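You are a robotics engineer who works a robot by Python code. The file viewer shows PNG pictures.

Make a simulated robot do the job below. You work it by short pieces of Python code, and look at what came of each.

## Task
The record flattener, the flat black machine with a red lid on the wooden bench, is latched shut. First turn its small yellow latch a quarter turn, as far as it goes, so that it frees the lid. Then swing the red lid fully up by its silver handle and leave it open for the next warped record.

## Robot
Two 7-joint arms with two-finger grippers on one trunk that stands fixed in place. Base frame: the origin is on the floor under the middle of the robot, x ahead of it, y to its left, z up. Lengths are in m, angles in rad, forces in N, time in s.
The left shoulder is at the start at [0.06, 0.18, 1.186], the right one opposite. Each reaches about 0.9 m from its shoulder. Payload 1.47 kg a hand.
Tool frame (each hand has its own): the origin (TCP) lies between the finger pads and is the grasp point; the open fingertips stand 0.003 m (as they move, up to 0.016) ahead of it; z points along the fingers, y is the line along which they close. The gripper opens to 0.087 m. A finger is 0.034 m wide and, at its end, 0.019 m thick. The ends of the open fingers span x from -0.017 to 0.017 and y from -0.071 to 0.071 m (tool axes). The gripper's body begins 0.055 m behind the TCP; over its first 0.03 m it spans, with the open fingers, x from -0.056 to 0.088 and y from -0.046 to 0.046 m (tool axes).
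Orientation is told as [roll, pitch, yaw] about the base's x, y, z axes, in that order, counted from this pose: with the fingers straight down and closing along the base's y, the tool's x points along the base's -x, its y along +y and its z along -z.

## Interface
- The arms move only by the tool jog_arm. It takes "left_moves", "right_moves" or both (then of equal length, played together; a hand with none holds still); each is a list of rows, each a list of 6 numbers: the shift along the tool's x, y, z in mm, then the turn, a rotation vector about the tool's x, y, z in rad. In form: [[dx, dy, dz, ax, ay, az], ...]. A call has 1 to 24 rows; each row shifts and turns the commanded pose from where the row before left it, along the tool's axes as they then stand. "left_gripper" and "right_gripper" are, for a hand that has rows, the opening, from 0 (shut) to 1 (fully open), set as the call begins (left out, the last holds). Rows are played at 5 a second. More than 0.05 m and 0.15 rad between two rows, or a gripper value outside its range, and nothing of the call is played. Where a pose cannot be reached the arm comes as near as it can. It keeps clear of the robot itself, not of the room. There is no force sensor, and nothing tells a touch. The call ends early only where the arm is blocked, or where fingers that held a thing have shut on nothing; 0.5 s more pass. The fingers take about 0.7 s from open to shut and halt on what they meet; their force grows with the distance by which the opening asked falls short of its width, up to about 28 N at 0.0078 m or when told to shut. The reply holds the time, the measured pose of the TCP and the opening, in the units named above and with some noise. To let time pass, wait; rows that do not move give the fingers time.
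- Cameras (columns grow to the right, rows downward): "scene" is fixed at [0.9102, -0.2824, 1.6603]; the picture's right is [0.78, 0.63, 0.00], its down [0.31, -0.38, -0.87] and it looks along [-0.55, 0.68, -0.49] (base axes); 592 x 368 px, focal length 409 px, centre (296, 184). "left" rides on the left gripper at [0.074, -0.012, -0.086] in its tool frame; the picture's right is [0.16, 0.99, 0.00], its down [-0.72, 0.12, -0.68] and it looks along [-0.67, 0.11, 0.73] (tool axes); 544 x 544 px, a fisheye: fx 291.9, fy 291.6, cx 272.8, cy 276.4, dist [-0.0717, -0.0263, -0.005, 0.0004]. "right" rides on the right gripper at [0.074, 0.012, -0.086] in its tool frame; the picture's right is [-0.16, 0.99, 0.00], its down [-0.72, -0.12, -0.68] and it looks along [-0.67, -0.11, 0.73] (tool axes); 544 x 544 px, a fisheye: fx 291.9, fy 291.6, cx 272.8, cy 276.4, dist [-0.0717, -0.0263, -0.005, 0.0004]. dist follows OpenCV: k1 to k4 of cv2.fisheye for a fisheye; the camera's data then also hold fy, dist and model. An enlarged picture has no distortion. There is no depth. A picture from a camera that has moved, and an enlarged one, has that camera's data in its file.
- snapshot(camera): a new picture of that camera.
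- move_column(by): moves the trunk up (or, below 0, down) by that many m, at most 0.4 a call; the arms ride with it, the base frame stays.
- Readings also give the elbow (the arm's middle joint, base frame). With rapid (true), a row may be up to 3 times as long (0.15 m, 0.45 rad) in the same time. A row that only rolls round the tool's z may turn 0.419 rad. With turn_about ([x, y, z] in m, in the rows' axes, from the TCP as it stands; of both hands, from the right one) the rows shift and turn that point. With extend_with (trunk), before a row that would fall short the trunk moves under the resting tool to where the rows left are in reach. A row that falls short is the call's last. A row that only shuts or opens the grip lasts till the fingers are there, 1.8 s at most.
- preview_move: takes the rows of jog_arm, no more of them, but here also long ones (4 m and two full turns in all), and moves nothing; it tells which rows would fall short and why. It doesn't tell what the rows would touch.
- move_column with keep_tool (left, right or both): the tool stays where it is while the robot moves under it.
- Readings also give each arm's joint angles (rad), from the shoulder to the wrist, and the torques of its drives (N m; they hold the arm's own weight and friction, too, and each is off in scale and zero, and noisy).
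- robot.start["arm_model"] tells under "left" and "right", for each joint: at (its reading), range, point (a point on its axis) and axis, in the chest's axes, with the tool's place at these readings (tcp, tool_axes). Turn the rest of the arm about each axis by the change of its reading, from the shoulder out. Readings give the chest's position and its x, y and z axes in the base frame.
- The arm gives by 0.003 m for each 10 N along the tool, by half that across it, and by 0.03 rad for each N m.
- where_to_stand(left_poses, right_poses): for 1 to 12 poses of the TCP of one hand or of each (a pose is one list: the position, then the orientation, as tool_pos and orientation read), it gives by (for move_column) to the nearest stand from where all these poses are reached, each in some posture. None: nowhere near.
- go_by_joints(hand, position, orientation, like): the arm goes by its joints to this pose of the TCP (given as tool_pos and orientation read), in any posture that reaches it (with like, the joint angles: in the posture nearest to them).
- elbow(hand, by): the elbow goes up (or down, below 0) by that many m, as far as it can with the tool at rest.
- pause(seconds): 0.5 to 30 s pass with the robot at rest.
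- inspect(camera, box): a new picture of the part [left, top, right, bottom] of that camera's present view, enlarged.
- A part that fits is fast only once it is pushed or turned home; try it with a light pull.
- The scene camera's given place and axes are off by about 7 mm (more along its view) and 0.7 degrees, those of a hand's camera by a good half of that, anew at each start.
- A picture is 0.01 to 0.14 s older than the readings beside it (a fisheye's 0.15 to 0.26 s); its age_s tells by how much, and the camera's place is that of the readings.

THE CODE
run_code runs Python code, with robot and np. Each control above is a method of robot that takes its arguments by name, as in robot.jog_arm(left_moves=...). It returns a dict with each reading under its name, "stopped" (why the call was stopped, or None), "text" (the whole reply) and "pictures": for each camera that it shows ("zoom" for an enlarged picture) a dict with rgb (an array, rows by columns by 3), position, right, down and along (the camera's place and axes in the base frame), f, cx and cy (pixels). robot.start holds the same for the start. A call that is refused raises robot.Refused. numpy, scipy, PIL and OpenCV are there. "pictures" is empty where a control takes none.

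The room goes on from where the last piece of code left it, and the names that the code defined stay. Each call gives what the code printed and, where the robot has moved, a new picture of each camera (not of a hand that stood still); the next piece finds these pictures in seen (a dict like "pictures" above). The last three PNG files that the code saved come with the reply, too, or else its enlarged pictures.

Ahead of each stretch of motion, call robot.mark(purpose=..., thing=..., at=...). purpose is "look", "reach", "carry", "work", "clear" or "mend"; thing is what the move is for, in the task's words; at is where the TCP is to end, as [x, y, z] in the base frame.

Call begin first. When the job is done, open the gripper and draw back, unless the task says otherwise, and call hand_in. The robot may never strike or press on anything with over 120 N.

Request:
begin()

```text
The code runs in /workdir/runs/start0.
time_s: 0.0
left_tool_pos: [0.2863, 0.3651, 1.4733]
left_orientation: [-0.001, 0.0, 0.001]
left_width: 0.0869
left_joint angles: [0.888, -0.375, 0.475, 1.504, -0.154, 1.822, -0.478]
left_joint torques: [-1.19, -6.37, 2.01, -7.27, -0.01, -0.03, -0.03]
left_elbow: [0.011, 0.2149, 1.5471]
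right_tool_pos: [0.3924, 0.021, 1.4132]
right_orientation: [0.0, 0.001, -0.001]
right_width: 0.0869
right_joint angles: [-0.702, 0.267, 0.106, 1.459, -0.269, 1.672, 0.813]
right_joint torques: [-4.91, -10.45, 2.24, -7.31, -0.07, -0.13, 0.21]
right_elbow: [0.1579, -0.2115, 1.5364]
trunk travel left (down, up): [-0.185, 0.045]
chest position: [0.0301, -0.0005, 1.1863]
chest axes: [[1.0, -0.0002, 0.0], [0.0002, 1.0, 0.0], [0.0, 0.0, 1.0]]
at 0 s; pictures: scene, right, left
```

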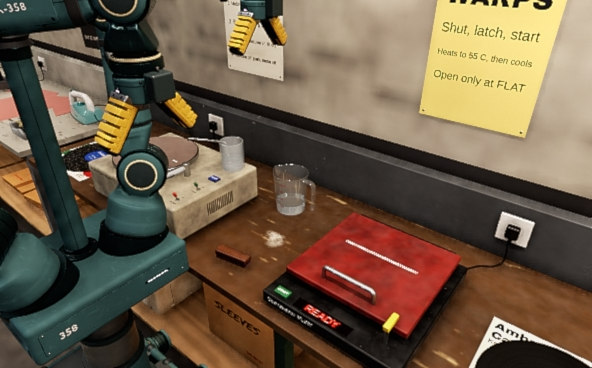

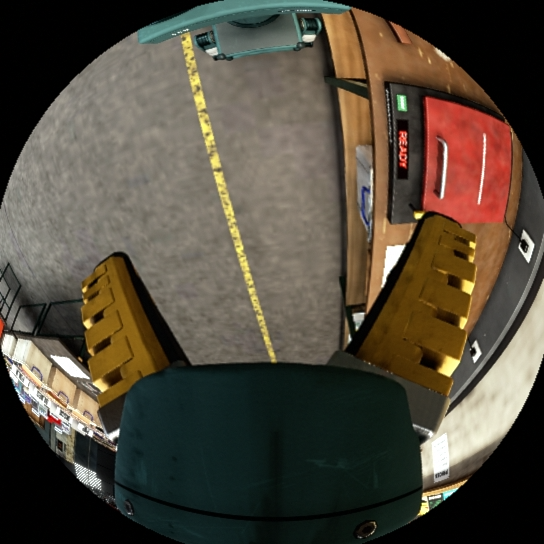

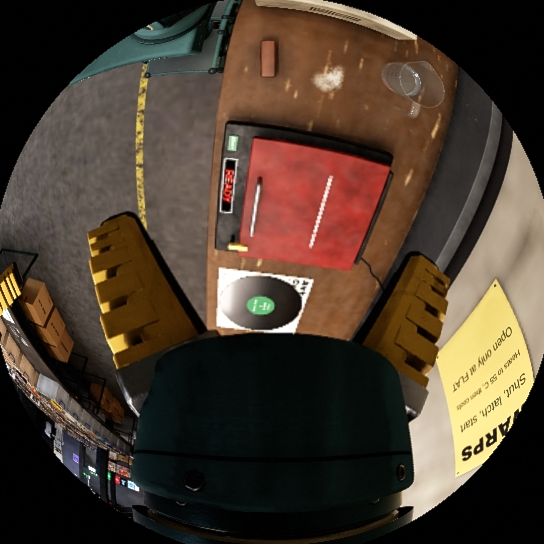

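```python
import json
s=robot.start
print(s.keys())
for k,v in s['pictures'].items():
    print(k,{a:(b if a!='rgb' else b.shape) for a,b in v.items()})
print(s['arm_model'])
r=robot.inspect(camera='scene',box=[250,200,480,368])
z=r['pictures']['zoom'];print({a:(b if a!='rgb' else b.shape) for a,b in z.items()})
zs1=z
r=robot.inspect(camera='left',box=[200,100,410,300])
zl1=r['pictures']['zoom'];print({a:(b if a!='rgb' else b.shape) for a,b in zl1.items()})
r=robot.inspect(camera='right',box=[370,70,530,240])
zr1=r['pictures']['zoom'];print({a:(b if a!='rgb' else b.shape) for a,b in zr1.items()})
```

```text
dict_keys(['stopped', 'text', 'time_s', 'left_tool_pos', 'left_orientation', 'left_width', 'left_joint angles', 'left_joint torques', 'left_elbow', 'right_tool_pos', 'right_orientation', 'right_width', 'right_joint angles', 'right_joint torques', 'right_elbow', 'trunk travel left (down, up)', 'chest position', 'chest axes', 'pictures', 'arm_model'])
scene {'position': array([ 0.9102, -0.2824,  1.6603]), 'right': array([0.7781, 0.6282, 0.    ]), 'down': array([ 0.309 , -0.3828, -0.8706]), 'along': array([-0.5469,  0.6774, -0.492 ]), 'f': 408.9, 'cx': 296.0, 'cy': 184.0, 'age_s': 0.049, 'rgb': (368, 592, 3)}
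right {'position': array([0.3177, 0.0311, 1.5005]), 'right': array([1.573e-01, 9.876e-01, 5.000e-04]), 'down': array([ 0.7232, -0.1154,  0.681 ]), 'along': array([ 0.6725, -0.1068, -0.7324]), 'f': 291.9, 'cx': 272.8, 'cy': 276.4, 'fy': 291.6, 'dist': array([-0.0717, -0.0263, -0.005 ,  0.0004]), 'model': 'fisheye', 'age_s': 0.21, 'rgb': (544, 544, 3)}
left {'position': array([0.2131, 0.3528, 1.5606]), 'right': array([-1.578e-01,  9.875e-01, -2.000e-04]), 'down': array([0.7239, 0.1159, 0.6802]), 'along': array([ 0.6717,  0.1071, -0.733 ]), 'f': 291.9, 'cx': 272.8, 'cy': 276.4, 'fy': 291.6, 'dist': array([-0.0717, -0.0263, -0.005 ,  0.0004]), 'model': 'fisheye', 'age_s': 0.187, 'rgb': (544, 544, 3)}
{'left': {'at': [0.8875, -0.37525, 0.4749, 1.50517, -0.15376, 1.82195, -0.47857], 'range': [[-2.25147, 2.25147], [-1.46608, 2.05949], [-2.56563, 2.56563], [0.03491, 2.56563], [-2.86234, 2.86234], [-2.00713, 2.00713], [-3.00197, 3.00197]], 'point': [[0.03, 0.1229, -0.1556], [0.03, 0.1797, 0.0], [0.0047, 0.1854, 0.1061], [-0.0213, 0.2153, 0.3606], [0.0603, 0.264, 0.4232], [0.2568, 0.3659, 0.48], [0.2568, 0.3659, 0.41]], 'axis': [[0.0, 0.3429, 0.9394], [-0.7755, 0.593, -0.2165], [0.2314, -0.052, -0.9715], [-0.4211, 0.8948, -0.1482], [-0.86, -0.4458, -0.2485], [-0.4603, 0.8878, 0.0001], [0.0001, -0.0001, 1.0]], 'slides': [False, False, False, False, False, False, False], 'tcp': [0.2568, 0.3659, 0.2876], 'tool_axes': [[-1.0, 0.0002, 0.0001], [0.0002, 1.0, 0.0001], [-0.0001, 0.0001, -1.0]]}, 'right': {'at': [-0.70092, 0.26704, 0.10594, 1.45875, -0.26878, 1.6722, 0.81402], 'range': [[-2.25147, 2.25147], [-1.46608, 2.05949], [-2.56563, 2.56563], [0.03491, 2.56563], [-2.86234, 2.86234], [-2.00713, 2.00713], [-3.00197, 3.00197]], 'point': [[0.03, -0.1229, -0.1556], [0.03, -0.1797, 0.0], [0.052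, -0.1984, 0.1053], [0.1283, -0.2139, 0.3508], [0.2065, -0.1456, 0.3977], [0.3626, 0.0196, 0.4208], [0.3626, 0.0196, 0.3508]], 'axis': [[0.0, 0.3429, -0.9394], [-0.645, 0.7179, 0.2621], [0.2017, -0.1709, 0.9644], [-0.7193, 0.6425, 0.2642], [0.6832, 0.7232, 0.1012], [-0.727, 0.6867, 0.0001], [0.0, 0.0001, -1.0]], 'slides': [False, False, False, False, False, False, False], 'tcp': [0.3626, 0.0196, 0.2284], 'tool_axes': [[-1.0, 0.0002, 0.0], [0.0002, 1.0, 0.0001], [0.0, 0.0001, -1.0]]}}
{'position': array([ 0.9102, -0.2824,  1.6603]), 'right': array([0.7781, 0.6282, 0.    ]), 'down': array([ 0.309 , -0.3828, -0.8706]), 'along': array([-0.5469,  0.6774, -0.492 ]), 'f': 895.8, 'cx': 144.9, 'cy': -35.0, 'age_s': 0.049, 'rgb': (368, 592, 3)}
{'position': array([0.2131, 0.3528, 1.5606]), 'right': array([-1.578e-01,  9.875e-01, -2.000e-04]), 'down': array([0.7239, 0.1159, 0.6802]), 'along': array([ 0.6717,  0.1071, -0.733 ]), 'f': 566.1, 'cx': 174.8, 'cy': 483.8, 'age_s': 0.187, 'rgb': (544, 544, 3)}
{'position': array([0.3177, 0.0311, 1.5005]), 'right': array([1.573e-01, 9.876e-01, 5.000e-04]), 'down': array([ 0.7232, -0.1154,  0.681 ]), 'along': array([ 0.6725, -0.1068, -0.7324]), 'f': 270.3, 'cx': -35.7, 'cy': 579.4, 'age_s': 0.21, 'rgb': (544, 544, 3)}
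at 0 s; pictures: 002_zoom.png, 003_zoom.png, 004_zoom.png
```

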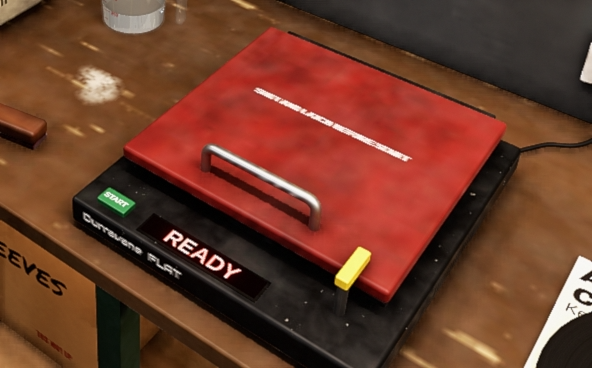

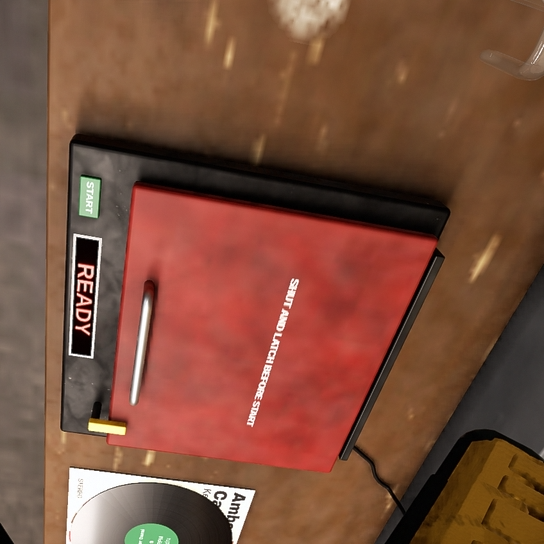

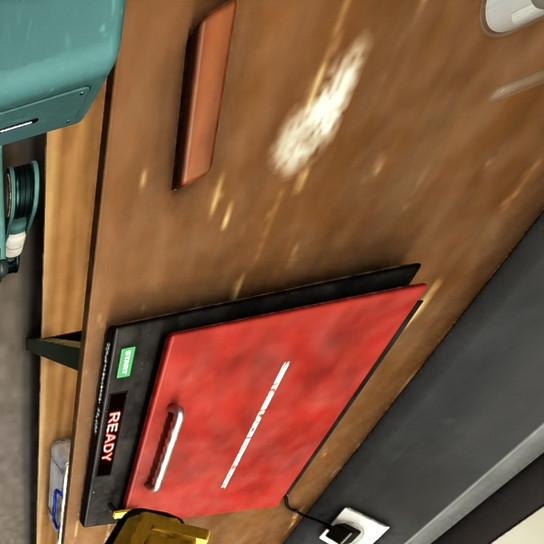

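```python
def ray(c,u,v):
    if c.get('model')=='fisheye':
        import cv2
        K=np.array([[c['f'],0,c['cx']],[0,c['fy'],c['cy']],[0,0,1.]])
        p=cv2.fisheye.undistortPoints(np.array([[[u,v]]],float),K,np.array(c['dist'],float))[0,0]
        x,y=p
    else:
        x=(u-c['cx'])/c['f'];y=(v-c['cy'])/c['f']
    d=np.array(c['right'])*x+np.array(c['down'])*y+np.array(c['along'])
    return np.array(c['position']),d/np.linalg.norm(d)
def tri(*obs):
    A=np.zeros((3,3));b=np.zeros(3);R=[]
    for c,u,v in obs:
        o,d=ray(c,u,v);M=np.eye(3)-np.outer(d,d);A+=M;b+=M@o;R.append((o,M))
    p=np.linalg.solve(A,b)
    return p.round(4),[round(float(np.linalg.norm(M@(p-o))),4) for o,M in R]
def proj(c,p):
    d=np.array(p)-np.array(c['position'])
    x,y,z=d@c['right'],d@c['down'],d@c['along']
    if c.get('model')=='fisheye':
        r=np.hypot(x,y);th=np.arctan2(r,z);k=c['dist']
        td=th*(1+k[0]*th**2+k[1]*th**4+k[2]*th**6+k[3]*th**8)
        return np.array([c['cx']+c['f']*td*x/r,c['cy']+c['fy']*td*y/r])
    return np.array([c['cx']+c['f']*x/z,c['cy']+c['f']*y/z])
def onz(c,u,v,z):
    o,d=ray(c,u,v);return (o+d*(z-o[2])/d[2]).round(4)
print('lid FL',tri((zs1,124,149),(zl1,135,184),(zr1,169,335)))
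print('lid BL',tri((zs1,273,27),(zl1,438,238),(zr1,427,285)))
print('lid BR',tri((zs1,507,123),(zl1,333,472)))
print('lid FR',tri((zs1,389,294),(zl1,107,444)))
print('latch',tri((zs1,353,265),(zl1,107,428)))
print('base FL',tri((zs1,73,197),(zl1,71,141),(zr1,112,327)))
print('start',tri((zs1,116,199),(zl1,90,198),(zr1,127,362)))
zs2=robot.inspect(camera='scene',box=[360,295,420,345])['pictures']['zoom']
zl2=robot.inspect(camera='left',box=[218,222,264,268])['pictures']['zoom']
zl3=robot.inspect(camera='left',box=[215,165,300,250])['pictures']['zoom']
```

```text
lid FL (array([0.3774, 0.3384, 0.9476]), [0.0002, 0.0036, 0.0034])
lid BL (array([0.379 , 0.6599, 0.9563]), [0.0037, 0.0038, 0.0049])
lid BR (array([0.7143, 0.6647, 0.9509]), [0.0014, 0.0014])
lid FR (array([0.7156, 0.3381, 0.948 ]), [0.0007, 0.0007])
latch (array([0.6762, 0.3361, 0.9627]), [0.0003, 0.0003])
base FL (array([0.3576, 0.2684, 0.9099]), [0.0012, 0.0051, 0.0053])
start (array([0.405 , 0.293 , 0.9208]), [0.0022, 0.0041, 0.0034])
at 0 s; pictures: 005_zoom.png, 006_zoom.png, 007_zoom.png
```

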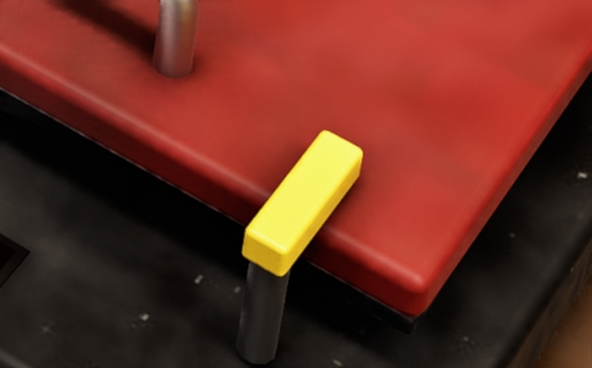

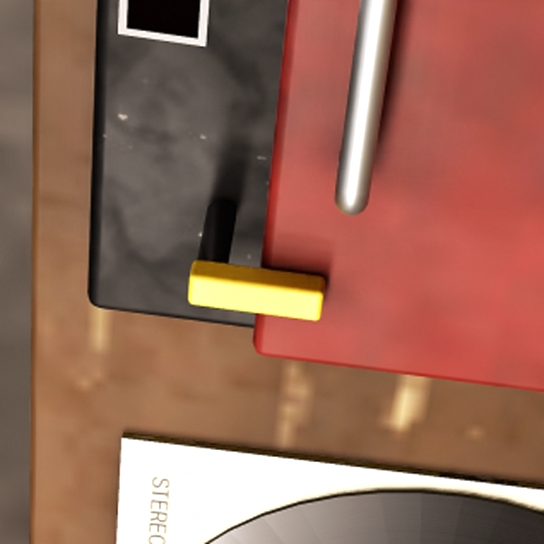

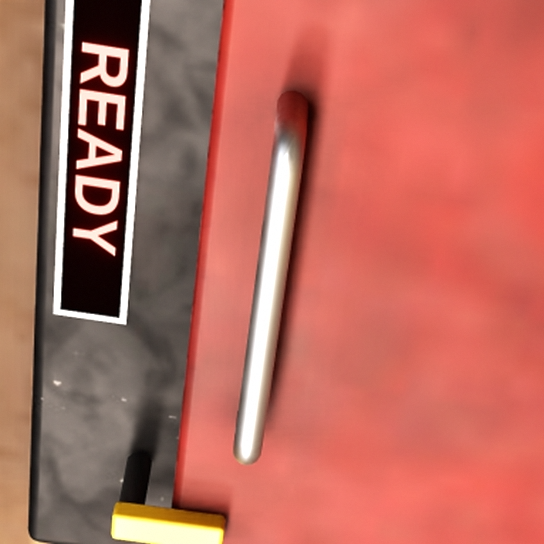

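```python
# latch top corners: scene zoom zs2 / left zoom zl2
print('tip -x',tri((zs2,325,130),(zl2,324,289)))
print('tip +x',tri((zs2,362,150),(zl2,321,320)))
print('tail -x',tri((zs2,245,230),(zl2,189,273)))
print('tail +x',tri((zs2,284,253),(zl2,189,304)))
print('post foot',tri((zs2,257,351),(zl2,221,208)))
zs3=robot.inspect(camera='scene',box=[310,255,390,310])['pictures']['zoom']
zr3=robot.inspect(camera='right',box=[405,130,465,230])['pictures']['zoom']
zs4=robot.inspect(camera='scene',box=[410,225,490,295])['pictures']['zoom']
```

```text
tip -x (array([0.6698, 0.3611, 0.9624]), [0.001, 0.001])
tip +x (array([0.6828, 0.3609, 0.9634]), [0.0002, 0.0002])
tail -x (array([0.6697, 0.3116, 0.963 ]), [0.0008, 0.0008])
tail +x (array([0.683 , 0.3119, 0.9632]), [0.0001, 0.0001])
post foot (array([0.6765, 0.3183, 0.9102]), [0.0005, 0.0005])
at 0 s; pictures: 008_zoom.png, 009_zoom.png, 010_zoom.png
```

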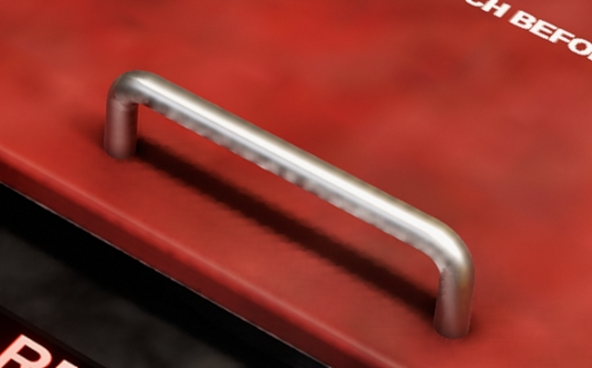

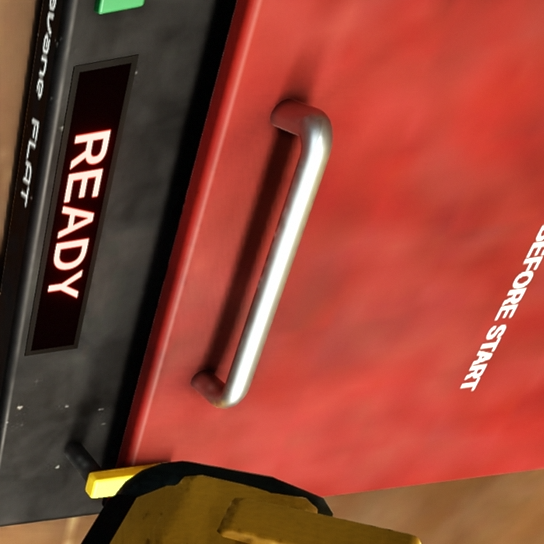

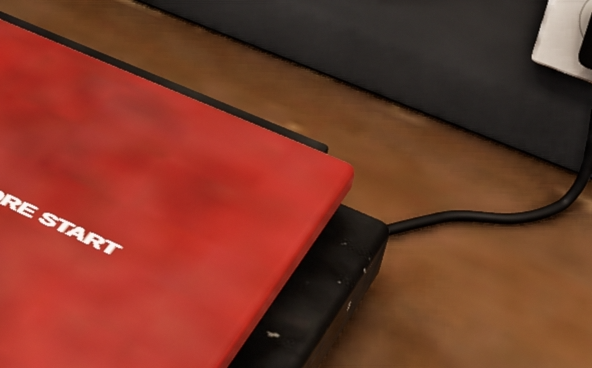

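```python
print('foot L',tri((zs3,121,150),(zl3,292,106),(zr3,286,116)))
print('foot L s+l',tri((zs3,121,150),(zl3,292,106)))
print('foot R',tri((zs3,452,328),(zr3,204,382)))
print('corner L',tri((zs3,128,85),(zl3,289,143),(zr3,318,125)))
print('corner L s+l',tri((zs3,128,85),(zl3,289,143)))
print('corner R',tri((zs3,452,250),(zl3,247,452),(zr3,230,398)))
print('corner R s+l',tri((zs3,452,250),(zl3,247,452)))
zl4=robot.inspect(camera='left',box=[340,140,405,205])['pictures']['zoom']
zl5=robot.inspect(camera='left',box=[325,225,385,285])['pictures']['zoom']
zr4=robot.inspect(camera='right',box=[480,100,530,150])['pictures']['zoom']
```

```text
foot L (array([0.4761, 0.367 , 0.9541]), [0.002, 0.0021, 0.0032])
foot L s+l (array([0.4777, 0.3655, 0.9538]), [0.0008, 0.0008])
foot R (array([0.6158, 0.3714, 0.9484]), [0.0019, 0.0019])
corner L (array([0.4759, 0.3672, 0.9838]), [0.0014, 0.0029, 0.0039])
corner L s+l (array([0.4783, 0.366 , 0.985 ]), [0.0001, 0.0001])
corner R (array([0.6117, 0.3673, 0.9847]), [0.0012, 0.0019, 0.0025])
corner R s+l (array([0.613 , 0.3661, 0.9852]), [0.0005, 0.0005])
at 0 s; pictures: 011_zoom.png, 012_zoom.png, 013_zoom.png
```

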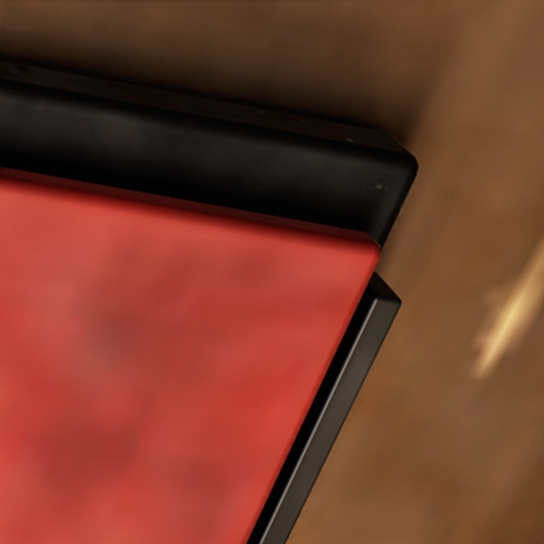

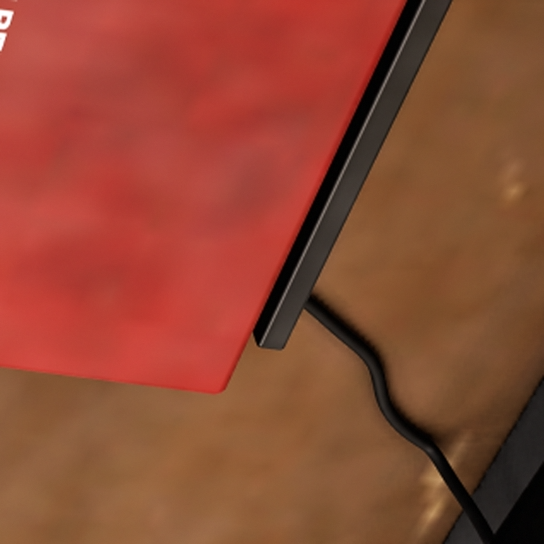

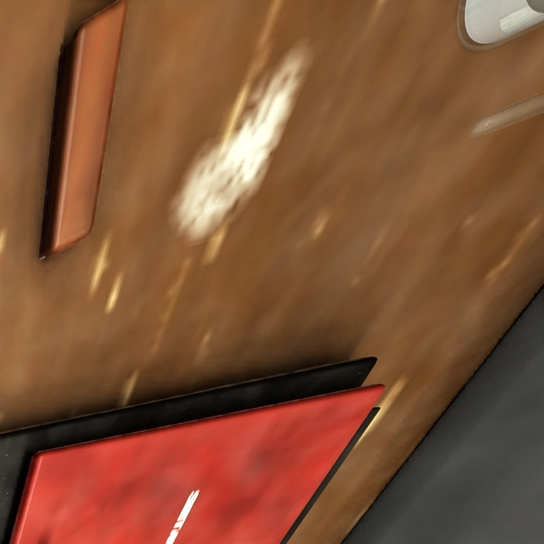

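```python
print('hinge block back top R',tri((zs4,327,147),(zl5,283,349)))
print('lid BR top',tri((zs4,352,166),(zl5,222,392)))
print('base BR', onz(zs4,387,224,0.912), 'base BL', tri((zl4,416,160),(zr4,376,358)), onz(zl4,416,160,0.912))
print('block L', tri((zl4,401,301),(zr4,379,409)), onz(zl4,401,301,0.945), onz(zl4,378,297,0.945), onz(zl4,372,272,0.912))
print('lid BL', onz(zl4,380,246,0.951))
print('lid bottom BR',onz(zs4,352,185,0.935),onz(zs4,352,185,0.93))
sc=s['pictures']['scene'];lc=s['pictures']['left'];rc=s['pictures']['right']
print('socket',tri((sc,512,232),(rc,527,244)))
print('poster bl',tri((sc,420,112),(lc,497,278)))
print('poster br',tri((sc,526,137),(lc,456,478)))
print('jug',tri((sc,290,205),(lc,403,80)))
print('sleeve',tri((sc,494,317),(lc,311,278)))
print(onz(sc,400,225,0.87),onz(sc,580,290,0.87))
```

```text
hinge block back top R (array([0.6959, 0.6804, 0.9427]), [0.0011, 0.0011])
lid BR top (array([0.7141, 0.6595, 0.9526]), [0.0015, 0.0015])
base BR [0.734  0.6807 0.912 ] base BL (array([0.3557, 0.667 , 0.9291]), [0.0032, 0.0032]) [0.3627 0.6769 0.912 ]
block L (array([0.3939, 0.6694, 0.9599]), [0.0025, 0.0025]) [0.4009 0.6783 0.945 ] [0.4009 0.6694 0.945 ] [0.4025 0.6798 0.912 ]
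lid BL [0.3823 0.6587 0.951 ]
lid bottom BR [0.715 0.67  0.935] [0.7137 0.6766 0.93  ]
socket (array([0.7927, 0.86  , 0.9637]), [0.0063, 0.0063])
poster bl (array([0.4493, 0.8913, 1.2296]), [0.0056, 0.0056])
poster br (array([0.7129, 0.7422, 1.4578]), [0.1739, 0.1739])
jug (array([0.1395, 0.6492, 0.8955]), [0.0069, 0.0069])
sleeve (array([0.8371, 0.5818, 0.8722]), [0.0055, 0.0055])
[0.4764 0.8074 0.87  ] [0.9913 0.8347 0.87  ]
at 0 s; pictures: none, as the robot has not moved
```

```python
zg1=robot.inspect(camera='scene',box=[60,0,240,170])['pictures']['zoom']
zg2=robot.inspect(camera='scene',box=[210,0,310,70])['pictures']['zoom']
zw=robot.inspect(camera='scene',box=[380,60,592,290])['pictures']['zoom']
```

```text
at 0 s; pictures: 014_zoom.png, 015_zoom.png, 016_zoom.png
```

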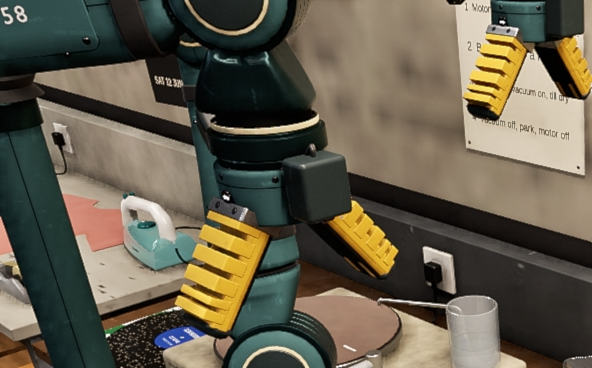

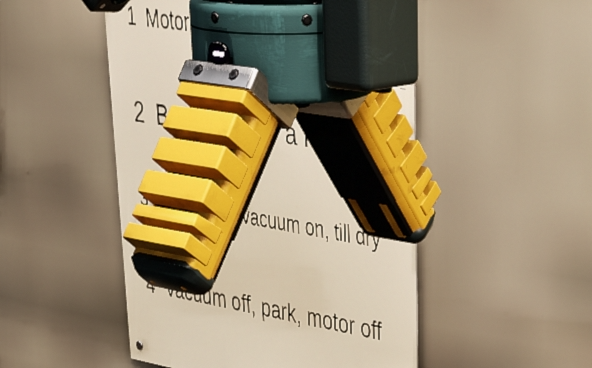

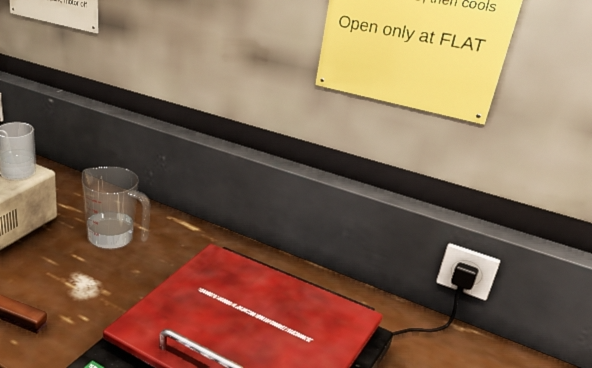

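```python
zp1=robot.inspect(camera='scene',box=[410,0,570,145])['pictures']['zoom']
zp2=robot.inspect(camera='left',box=[435,270,530,400])['pictures']['zoom']
from PIL import Image
Image.fromarray(lc['rgb'][260:490,420:544]).resize((124*4,230*4),Image.LANCZOS).save('a.png')
Image.fromarray(zp1['rgb']).save('b.png');Image.fromarray(zp2['rgb']).save('c.png')
```

```text
at 0 s; pictures: a.png, b.png, c.png
```

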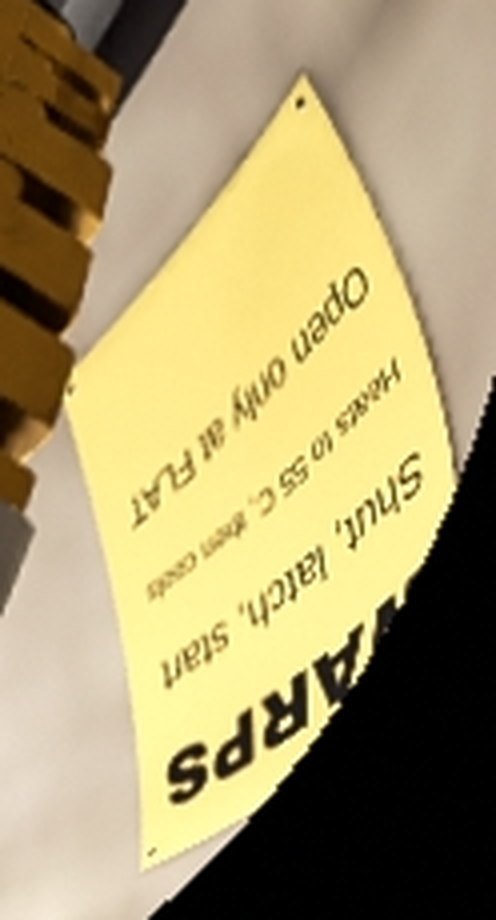

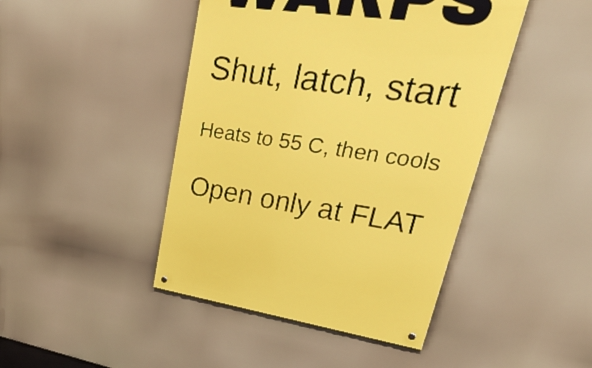

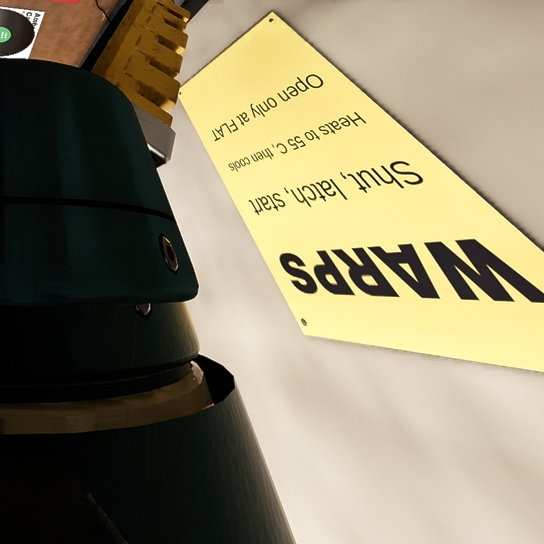

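```python
print('pin bl',tri((zp1,164,280),(zp2,271.5,20)))
print('pin br',tri((zp1,411.5,336.5),(zp2,181,93)))
print('O',tri((zp1,199,187),(zp2,314,81)))
print('S',tri((zp1,220,69),(zp2,408,173)))
from scipy.spatial.transform import Rotation as Rot
from scipy.optimize import least_squares
R0=np.diag([-1.,1,-1])
def rpy2R(o): return Rot.from_euler('xyz',o).as_matrix()@R0
def R2rpy(R): return Rot.from_matrix(R@R0.T).as_euler('xyz')
AM=s['arm_model']['left']
def fk(q,chest):
    T=np.eye(4);pts=[]
    for i in range(7):
        a=np.array(AM['axis'][i]);a=a/np.linalg.norm(a);p=np.array(AM['point'][i])
        pts.append((T@np.r_[p,1])[:3]+chest)
        Ri=Rot.from_rotvec(a*(q[i]-AM['at'][i])).as_matrix()
        Ti=np.eye(4);Ti[:3,:3]=Ri;Ti[:3,3]=p-Ri@p;T=T@Ti
    return (T@np.r_[AM['tcp'],1])[:3]+chest, T[:3,:3]@np.array(AM['tool_axes']).T, pts
ch=np.array(s['chest position'])
q0=np.array(s['left_joint angles'])
print(fk(q0,ch)[:2])
for q4 in [0.035,0.1,0.2,0.3,0.4,0.5,0.7]:
    q=q0.copy();q[3]=q4;p,R,pts=fk(q,ch);print(q4,np.linalg.norm(pts[5]-pts[1]))
```

```text
pin bl (array([0.4618, 0.885 , 1.2404]), [0.0045, 0.0045])
pin br (array([0.7364, 0.8898, 1.2375]), [0.004, 0.004])
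O (array([0.4851, 0.886 , 1.3537]), [0.0053, 0.0053])
S (array([0.4857, 0.8903, 1.4788]), [0.0054, 0.0054])
(array([0.28695217, 0.36564078, 1.47416224]), array([[-9.99999485e-01, -9.21781040e-04,  4.80789574e-04],
       [-9.21479830e-04,  9.99999417e-01,  6.05515731e-04],
       [-4.81367436e-04,  6.05092370e-04, -9.99999711e-01]]))
0.035 0.7011993496536074
0.1 0.7028716864453884
0.2 0.7039968839235441
0.3 0.7033652250545901
0.4 0.7009782961366412
0.5 0.696842091758733
0.7 0.6833677809553893
at 0 s; pictures: none, as the robot has not moved
```

```python
from scipy.spatial.transform import Slerp
def rows_for(poses,start):
    p,R=start;rows=[]
    for p2,R2 in poses:
        rows.append([float(v) for v in np.r_[R.T@(np.array(p2)-p)*1000,Rot.from_matrix(R.T@R2).as_rotvec()]])
        p,R=np.array(p2),R2
    return rows
def ease(n,a=0.25):
    t=(np.arange(n)+0.5)/n
    v=np.minimum(1,np.minimum(t,1-t)/a+0.15)
    return np.cumsum(v)/v.sum()
def line(a,b,n,a_=0.25):
    sl=Slerp([0,1],Rot.from_matrix([a[1],b[1]]))
    return [(np.array(a[0])+(np.array(b[0])-np.array(a[0]))*t,sl(min(t,1)).as_matrix()) for t in ease(n,a_)]
cmd=(np.array(s['left_tool_pos']),rpy2R([0,0,0]))
def show(r):
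    print('stopped',r['stopped'],'t',r['time_s'])
    for k in ['left_tool_pos','left_orientation','left_width','left_joint angles','left_joint torques','left_elbow','chest position']: print(' ',k,r[k])
    print('  cmd',cmd[0].round(4),R2rpy(cmd[1]).round(3))
def go(poses,grip=None,**kw):
    global cmd,last
    rows=rows_for(poses,cmd)
    if grip is not None: kw['left_gripper']=grip
    r=robot.jog_arm(left_moves=rows,**kw)
    cmd=(np.array(poses[-1][0]),poses[-1][1]);last=r
    show(r)
    if r['stopped']: print(r['text'])
    return r
pre=(np.array([0.6763,0.318,1.03]),rpy2R([0,0,np.pi/2]))
grasp=(np.array([0.6763,0.318,0.97]),pre[1])
for yaw in [0,np.pi-0.001]:
    print(robot.preview_move(left_moves=rows_for([pre,grasp,(grasp[0],rpy2R([0,0,yaw]))],cmd))['text'])
H=np.array([0,0.668,0.94]);B0=np.array([0.52,0.366,0.988])
def lidpose(th,phi,psi,off=0.004,H=None,B=None):
    H=globals()['H'] if H is None else H;B=B0 if B is None else B
    th,phi,psi=np.radians([th,phi,psi])
    Rl=Rot.from_rotvec([-th,0,0]).as_matrix()
    bar=H+Rl@(B-H)
    ef=Rl@np.array([0,-1.,0]);n=Rl@np.array([0,0,1.]);X=np.array([1.,0,0])
    a=np.sin(phi)*ef+np.cos(phi)*n
    z=np.sin(psi)*X-np.cos(psi)*a;x=np.cos(psi)*X+np.sin(psi)*a
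    return bar-off*z,np.c_[x,np.cross(z,x),z]
for th in [90,95,100,103,105]:
  for psi in [40,50,58]:
    p,R=lidpose(th,92,psi)
    print(th,psi,robot.where_to_stand(left_poses=[[float(v) for v in np.r_[p,R2rpy(R)]]])['text'][:150].replace('\n',' '))
```

```text
every row is in reach
every row is in reach
90 40 by: 0.0
90 50 by: 0.0
90 58 by: 0.0
95 40 by: None
95 50 by: None
95 58 by: 0.0
100 40 by: None
100 50 by: None
100 58 by: None
103 40 by: None
103 50 by: None
103 58 by: None
105 40 by: None
105 50 by: None
105 58 by: None
at 0 s; pictures: scene
```

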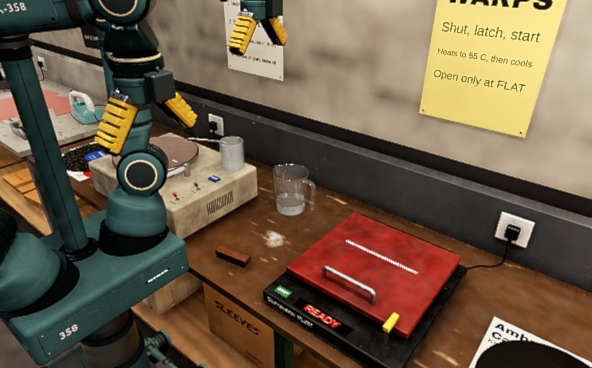

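```python
S=np.array([0.06,0.179,1.1863])
for th in [95,100,103,106,110]:
  for psi in [50,58,68]:
    p,R=lidpose(th,92,psi)
    W=p-0.1924*R[:,2]
    poses=[pre,lidpose(0,60,psi)]+[lidpose(t,60+32*min(t/80,1),psi) for t in [20,40,60,80,90,th]]
    print(th,psi,round(np.linalg.norm(W-S),3),round(np.linalg.norm(W-S-[0,0,.045]),3),robot.preview_move(left_moves=rows_for(poses,cmd))['text'][:400].replace('\n',' '))
```

```text
95 50 0.672 0.662 every row is in reach
95 58 0.658 0.649 every row is in reach
95 68 0.643 0.636 every row is in reach
100 50 0.701 0.692 every row is in reach
100 58 0.686 0.678 every row is in reach
100 68 0.67 0.664 every row is in reach
103 50 0.718 0.71 left hand would fall short: row 8 (row 8: the arm is stretched; short by 0.013 m and 0.035 rad; no clear posture reaches the last pose from here; it does with the tool turned by [0.332, 0.07, 0.401] rad about the base axes; with extend_with the robot looks for a place from which the rows are in reach)
103 58 0.703 0.696 every row is in reach
103 68 0.686 0.68 every row is in reach
106 50 0.735 0.727 left hand would fall short: row 8 (row 8: the arm is stretched; short by 0.029 m and 0.087 rad; no clear posture reaches the last pose from here; it does with the tool turned by [0.244, -0.297, 0.367] rad about the base axes; with extend_with the robot looks for a place from which the rows are in reach)
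106 58 0.719 0.713 left hand would fall short: row 8 (row 8: the arm is stretched; short by 0.015 m and 0.052 rad; no clear posture reaches the last pose from here; it does with the tool turned by [0.279, 0.105, 0.436] rad about the base axes; with extend_with the robot looks for a place from which the rows are in reach)
106 68 0.702 0.697 every row is in reach
110 50 0.757 0.75 left hand would fall short: row 8 (row 8: the arm is stretched; short by 0.051 m and 0.175 rad; no clear posture reaches the last pose from here; with extend_with the robot looks for a place from which the rows are in reach)
110 58 0.741 0.735 left hand would fall short: row 8 (row 8: the arm is stretched; short by 0.035 m and 0.105 rad; no clear posture reaches the last pose from here; it does with the tool turned by [0.192, -0.262, 0.419] rad about the base axes; with extend_with the robot looks for a place from which the rows are in reach)
110 68 0.722 0.718 left hand would fall short: row 8 (row 8: the arm is stretched; short by 0.018 m and 0.052 rad; no clear posture reaches the last pose from here; it does with the tool turned by [0.192, 0.157, 0.454] rad about the base axes; with extend_with the robot looks for a place from which the rows are in reach)
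at 0 s; pictures: scene
```

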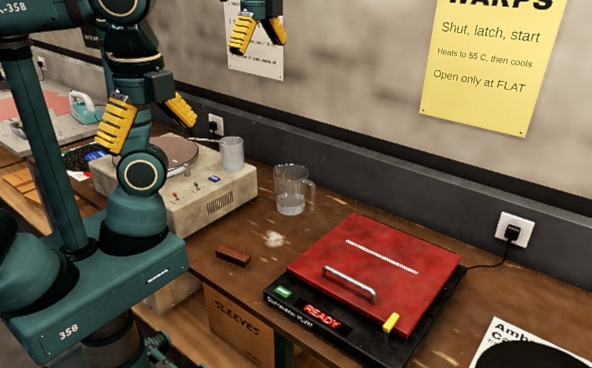

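```python
pre=(np.array([0.6763,0.318,1.015]),rpy2R([0,0,np.pi/2]))
robot.mark(purpose='reach',thing='yellow latch',at=[0.6763,0.318,0.97])
n=19
ts=ease(n);sl=Slerp([0,1],Rot.from_matrix([cmd[1],pre[1]]))
P0=cmd[0];P2=pre[0];P1=P2+np.array([-0.03,0,0.2])
poses=[((1-t)**2*P0+2*t*(1-t)*P1+t*t*P2,sl(min(t,1)).as_matrix()) for t in ts]
rw=np.array(rows_for(poses,cmd));print(np.linalg.norm(rw[:,:3],axis=1).max(),np.linalg.norm(rw[:,3:],axis=1).max())
if np.linalg.norm(rw[:,:3],axis=1).max()>49.5:
    ts=ease(22);poses=[((1-t)**2*P0+2*t*(1-t)*P1+t*t*P2,sl(min(t,1)).as_matrix()) for t in ts]
r=go(poses,grip=0.4)
zs5=robot.inspect(camera='scene',box=[350,255,450,345])['pictures']['zoom']
zl6=robot.inspect(camera='left',box=[180,140,380,340])['pictures']['zoom']
```

```text
50.3361498820527 0.1008963157846622
stopped None t 4.9
  left_tool_pos [0.6767, 0.3191, 1.015]
  left_orientation [-0.001, -0.003, 1.569]
  left_width 0.0369
  left_joint angles [0.435, 0.97, 0.473, 1.126, -0.81, 1.178, 1.759]
  left_joint torques [-8.92, -23.39, 6.62, -5.2, 0.0, -0.13, 0.02]
  left_elbow [0.3579, 0.3532, 1.315]
  chest position [0.0302, -0.0004, 1.1865]
  cmd [0.6763 0.318  1.015 ] [0.    0.    1.571]
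at 5 s; pictures: scene, left, 054_zoom.png, 055_zoom.png
```

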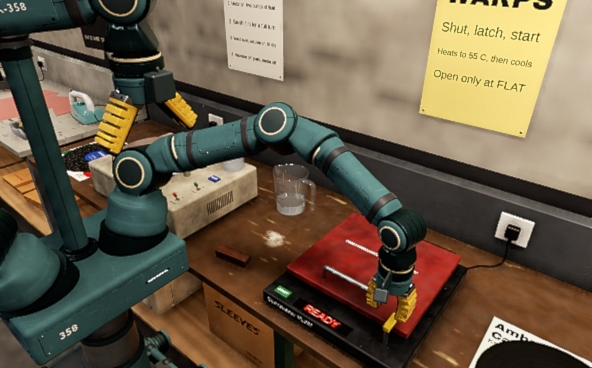

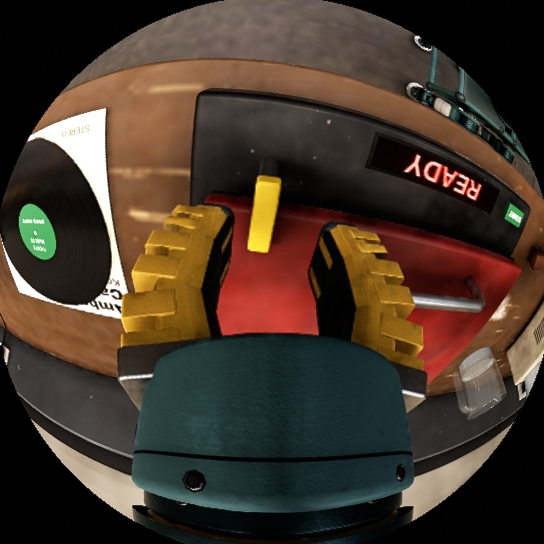

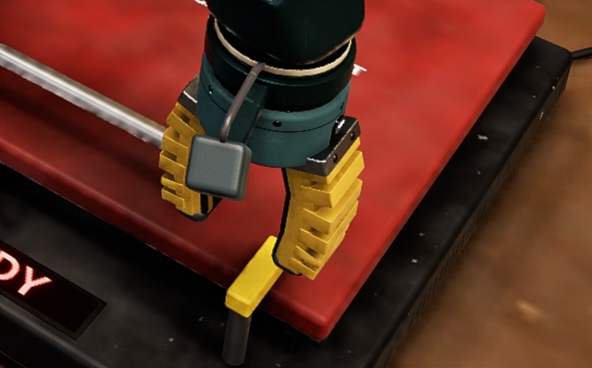

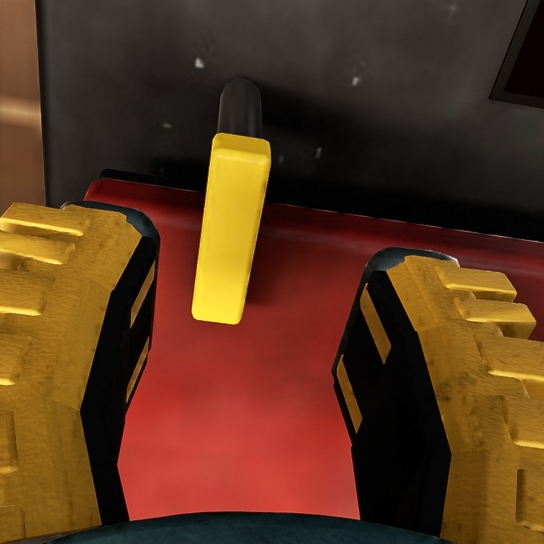

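```python
lc2=seen['left']
print('tip -x',tri((zs2,325,130),(zl6,240,325)),tri((zl2,324,289),(zl6,240,325)))
print('tip +x',tri((zs2,362,150),(zl6,191,319)),tri((zl2,321,320),(zl6,191,319)))
print('tail -x',tri((zs2,245,230),(zl6,271,156)),tri((zl2,189,273),(zl6,271,156)))
print('tail +x',tri((zs2,284,253),(zl6,211,148)),tri((zl2,189,304),(zl6,211,148)))
print('post',tri((zs2,257,351),(zl6,241,98)),tri((zl2,221,208),(zl6,241,98)))
print('spot1',tri((zs2,199,280),(zl6,356,80)),'spot2',tri((zs2,336,361),(zl6,199,63)))
print('lid FR',tri((zs2,423,293),(zl6,88,197)))
import cv2
def draw(c,pts,name,col=(0,255,255)):
    im=c['rgb'].copy()
    for p in pts:
        u=proj(c,p);cv2.circle(im,(int(round(u[0])),int(round(u[1]))),2,col,-1)
    Image.fromarray(im).save(name)
p=np.array(r['left_tool_pos']);R=rpy2R(r['left_orientation']);w=r['left_width']/2
pts=[p+R@np.array([x,y,z]) for x in(-.012,.012) for y in(-w,w) for z in (0,0.014)]+[p+R@np.array([0,0,z]) for z in (0,0.014,0.052)]
zs6=robot.inspect(camera='scene',box=[360,280,430,341])['pictures']['zoom']
draw(zl6,pts,'a.png');draw(zs6,pts,'b.png')
```

```text
tip -x (array([0.6767, 0.3416, 0.9824]), [0.0017, 0.0017]) (array([0.6734, 0.3604, 0.9562]), [0.0002, 0.0002])
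tip +x (array([0.6877, 0.3444, 0.979 ]), [0.0018, 0.0018]) (array([0.6872, 0.3604, 0.9567]), [0.0007, 0.0007])
tail -x (array([0.6751, 0.3016, 0.9761]), [0.0006, 0.0006]) (array([0.6736, 0.3106, 0.9569]), [0.0001, 0.0001])
tail +x (array([0.687 , 0.3025, 0.9746]), [0.0005, 0.0005]) (array([0.6874, 0.3111, 0.9572]), [0.0005, 0.0005])
post (array([0.6799, 0.3127, 0.9184]), [0.0007, 0.0007]) (array([0.6798, 0.3178, 0.9052]), [0.0001, 0.0001])
spot1 (array([0.6627, 0.2923, 0.9569]), [0.0037, 0.0037]) spot2 (array([0.6984, 0.3045, 0.9358]), [0.0074, 0.0074])
lid FR (array([0.7165, 0.3324, 0.951 ]), [0.0018, 0.0018])
at 5 s; pictures: a.png, b.png
```

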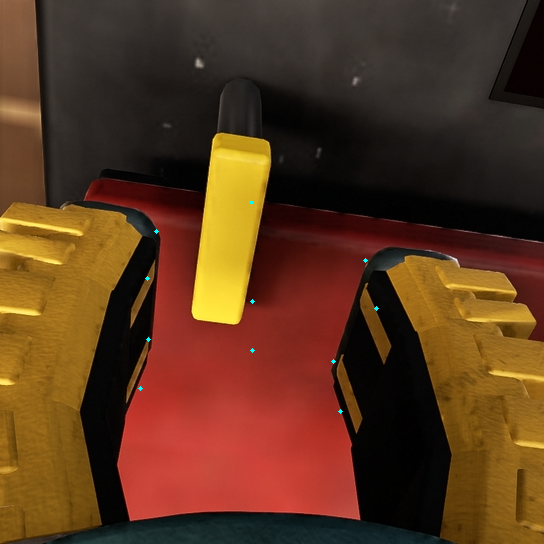

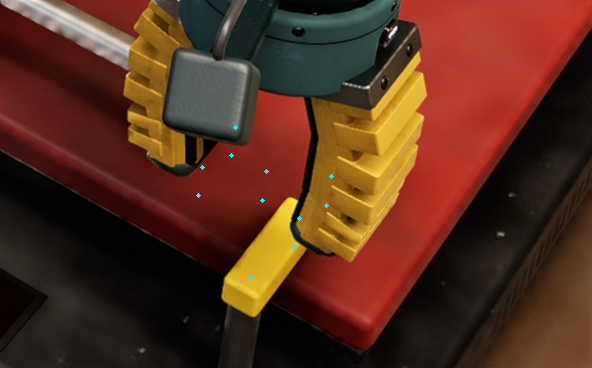

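```python
zl7=robot.inspect(camera='left',box=[360,125,535,300])['pictures']['zoom']
zs7=robot.inspect(camera='scene',box=[258,265,368,345])['pictures']['zoom']
zl8=robot.inspect(camera='left',box=[80,75,240,235])['pictures']['zoom']
```

```text
at 5 s; pictures: 058_zoom.png, 059_zoom.png, 060_zoom.png
```

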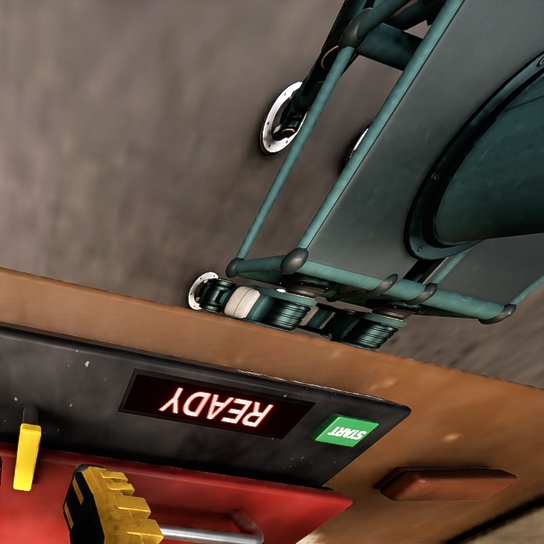

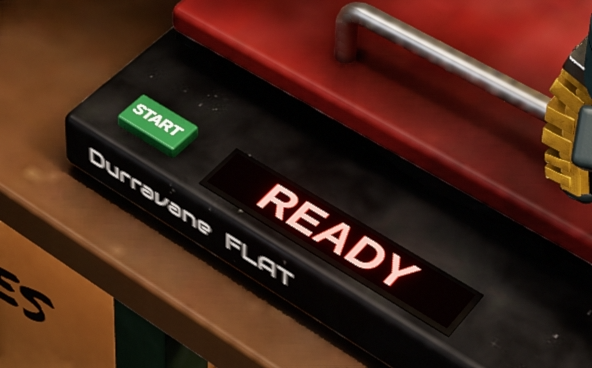

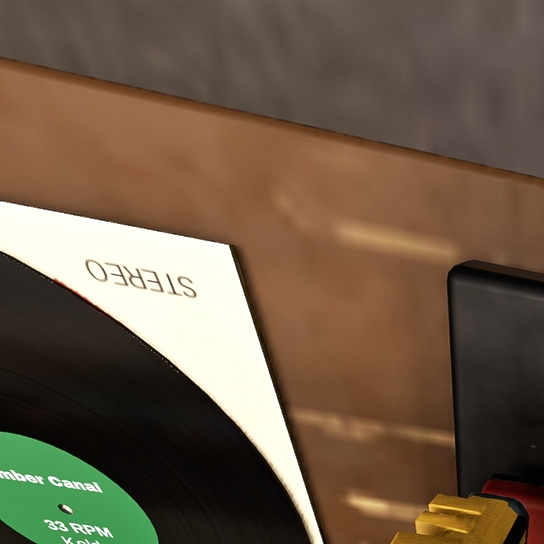

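```python
def camname(c):
    p=np.array(c['position'])
    if np.linalg.norm(p-sc['position'])<1e-3: return 0
    if np.linalg.norm(p[:2]-rc['position'][:2])<5e-3: return 2
    return 1
def corr(c,e):
    k=camname(c);d=e[6*k:6*k+6]
    M=np.c_[c['right'],c['down'],c['along']];M2=M@Rot.from_rotvec(d[3:]).as_matrix()
    o=dict(c);o['position']=np.array(c['position'])+M@d[:3];o['right'],o['down'],o['along']=M2.T
    return o
OB={
'dFL':[(zs7,199,181),(zl7,315,403),(zl1,73,234),(zr3,75,68)],
'dBL':[(zs7,236,149),(zl7,281,440),(zl1,101,238),(zr3,139,55)],
'dFR':[(zs7,449,336),(zl7,135,369),(zl2,119,34),(zr3,23,355)],
'dBR':[(zs7,484,296),(zl7,118,411),(zl2,206,46),(zr3,77,349)],
'sl1':[(zl8,230,245),(zl2,121,438)],
'sl2':[(zs1,580,257),(zl1,255,490)],
'start':[(zs7,158,120),(zl7,347,432),(zl1,90,198),(zr1,127,362)],
'tip-':[(zs2,325,130),(zl2,324,289),(zl6,240,325)],
'tip+':[(zs2,362,150),(zl2,321,320),(zl6,191,319)],
'tail-':[(zs2,245,230),(zl2,189,273),(zl6,271,156)],
'tail+':[(zs2,284,253),(zl2,189,304),(zl6,211,148)],
'post':[(zs2,257,351),(zl2,221,208),(zl6,241,98)],
'pinl':[(zp1,164,280),(zp2,271.5,20)],
'pinr':[(zp1,411.5,336.5),(zp2,181,93)],
'lidFR':[(zs2,425,291),(zl2,256,353)],
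'lidBR':[(zs4,352,166),(zl5,222,392)],
'lidFL':[(zs7,174,9),(zl1,135,186),(zr1,169,335),(zl7,352,503)],
'lidBL':[(zs1,273,27),(zl4,379,247),(zr4,384,387)],
'blockR':[(zs4,327,147),(zl5,283,349)],
'blockL':[(zl4,401,301),(zr4,379,409)],
'footL':[(zs3,121,150),(zl3,292,106),(zr3,286,116),(zl7,238,514)],
'footR':[(zs3,452,328),(zr3,204,382)],
'cornL':[(zs3,128,85),(zl3,289,143),(zr3,318,125),(zl7,257,538)],
'cornR':[(zs3,452,250),(zl3,247,452),(zr3,230,398)],
}
T1=(np.array(r['left_tool_pos']),rpy2R(r['left_orientation']))
FO={'ftip':[(T1,-1,zl6,142,237),(T1,1,zl6,386,271),(T1,-1,zs6,299,229)],
    'fbend':[(T1,-1,zl6,80,410),(T1,1,zl6,450,455),(T1,-1,zs6,318,150)]}
def ba():
    names=list(OB);fn=list(FO)
    x0=np.r_[np.zeros(18),np.concatenate([tri(*OB[k])[0] for k in names]),np.tile([0.015,0.02,-0.01],len(fn))]
    def res1(c,e,P,u,v):
        c2=corr(c,e);d=np.linalg.norm(P-c2['position'])
        sig=np.hypot(1.0,0.0005*c['f']/d)
        return (proj(c2,P)-[u,v])/sig
    def f(x):
        e=x[:18];P={k:x[18+3*i:21+3*i] for i,k in enumerate(names+fn)};out=[]
        out.append(e/np.r_[[.005,.005,.008],[.009]*3,[.003]*3,[.005]*3,[.003]*3,[.005]*3])
        for k in names:
            for c,u,v in OB[k]: out.append(res1(c,e,P[k],u,v))
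        for k in fn:
            for T,sg,c,u,v in FO[k]: out.append(res1(c,e,T[0]+T[1]@(P[k]*[1,sg,1]),u,v)/(2 if camname(c)==0 else 1))
        out.append([(P['fbend'][0]-0.017)/0.001,(P['ftip'][0]-0.016)/0.002])
        for g in (['dFL','dBL','dFR','dBR'],['lidFR','lidBR','lidFL','lidBL'],['sl1','sl2'],['pinl','pinr'],['blockR','blockL']):
            z=np.array([P[k][2] for k in g]);out.append((z-z.mean())/0.0007)
        return np.concatenate(out)
    o=least_squares(f,x0,loss='soft_l1',x_scale=0.001)
    print('cost',o.cost,len(o.fun));print(o.x[:18].reshape(3,6).round(4))
    P={k:o.x[18+3*i:21+3*i] for i,k in enumerate(names+fn)}
    for k in P: print(k,P[k].round(4))
    return o.x[:18],P
E,PT=ba()
```

```text
cost 39.130219423278156 188
[[-0.0043  0.0019  0.0048 -0.0073  0.0054 -0.0042]
 [ 0.0005  0.0004 -0.0052  0.0005 -0.0024 -0.0029]
 [-0.0008  0.001   0.0064 -0.0035 -0.0057 -0.0027]]
dFL [0.4525 0.2732 0.9054]
dBL [0.4521 0.3052 0.905 ]
dFR [0.6082 0.2731 0.9052]
dBR [0.6085 0.3048 0.9051]
sl1 [0.8419 0.2766 0.8651]
sl2 [0.8448 0.5895 0.8647]
start [0.4097 0.2893 0.9115]
tip- [0.6735 0.3591 0.9571]
tip+ [0.6868 0.3587 0.9581]
tail- [0.6736 0.3088 0.9581]
tail+ [0.687  0.309  0.9585]
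post [0.6804 0.3161 0.9049]
pinl [0.4623 0.8928 1.232 ]
pinr [0.7383 0.894  1.2321]
lidFR [0.7197 0.3356 0.9429]
lidBR [0.7183 0.6619 0.9439]
lidFL [0.382  0.3365 0.9432]
lidBL [0.3825 0.6619 0.9433]
blockR [0.6999 0.6829 0.9342]
blockL [0.4017 0.6832 0.9342]
footL [0.4804 0.3641 0.9467]
footR [0.6211 0.364  0.9462]
cornL [0.4805 0.3642 0.9763]
cornR [0.6167 0.3639 0.9789]
ftip [0.015  0.0214 0.008 ]
fbend [ 0.0164  0.0234 -0.0351]
at 5 s; pictures: none, as the robot has not moved
```

```python
PIV=np.array([0.6803,0.316,0.965])
def latchpose(a):
    Rz=Rot.from_rotvec([0,0,a]).as_matrix()
    return PIV+Rz@np.array([0,0.005,0]),Rz@rpy2R([0,0,np.pi/2])
robot.mark(purpose='reach',thing='yellow latch',at=[float(v) for v in latchpose(0)[0]])
r=go(line(cmd,latchpose(0),5))
zs8=robot.inspect(camera='scene',box=[355,290,430,351])['pictures']['zoom']
zl9=robot.inspect(camera='left',box=[200,170,360,330])['pictures']['zoom']
print([proj(corr(zl9,E),PT[k]).round() for k in ['tip-','tip+','tail-','tail+','post']])
```

```text
stopped None t 6.3
  left_tool_pos [0.6795, 0.3219, 0.9644]
  left_orientation [0.0, 0.0, 1.567]
  left_width 0.0369
  left_joint angles [0.44, 1.054, 0.435, 1.093, -0.824, 1.112, 1.751]
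  left_joint torques [-8.5, -23.55, 6.36, -5.24, -0.05, -0.14, -0.01]
  left_elbow [0.3695, 0.3498, 1.2838]
  chest position [0.0301, -0.0005, 1.1865]
  cmd [0.6803 0.321  0.965 ] [0.    0.    1.571]
[array([247., 481.]), array([168., 475.]), array([307., 239.]), array([204., 228.]), array([248.,  93.])]
at 6 s; pictures: scene, left, 062_zoom.png, 063_zoom.png
```

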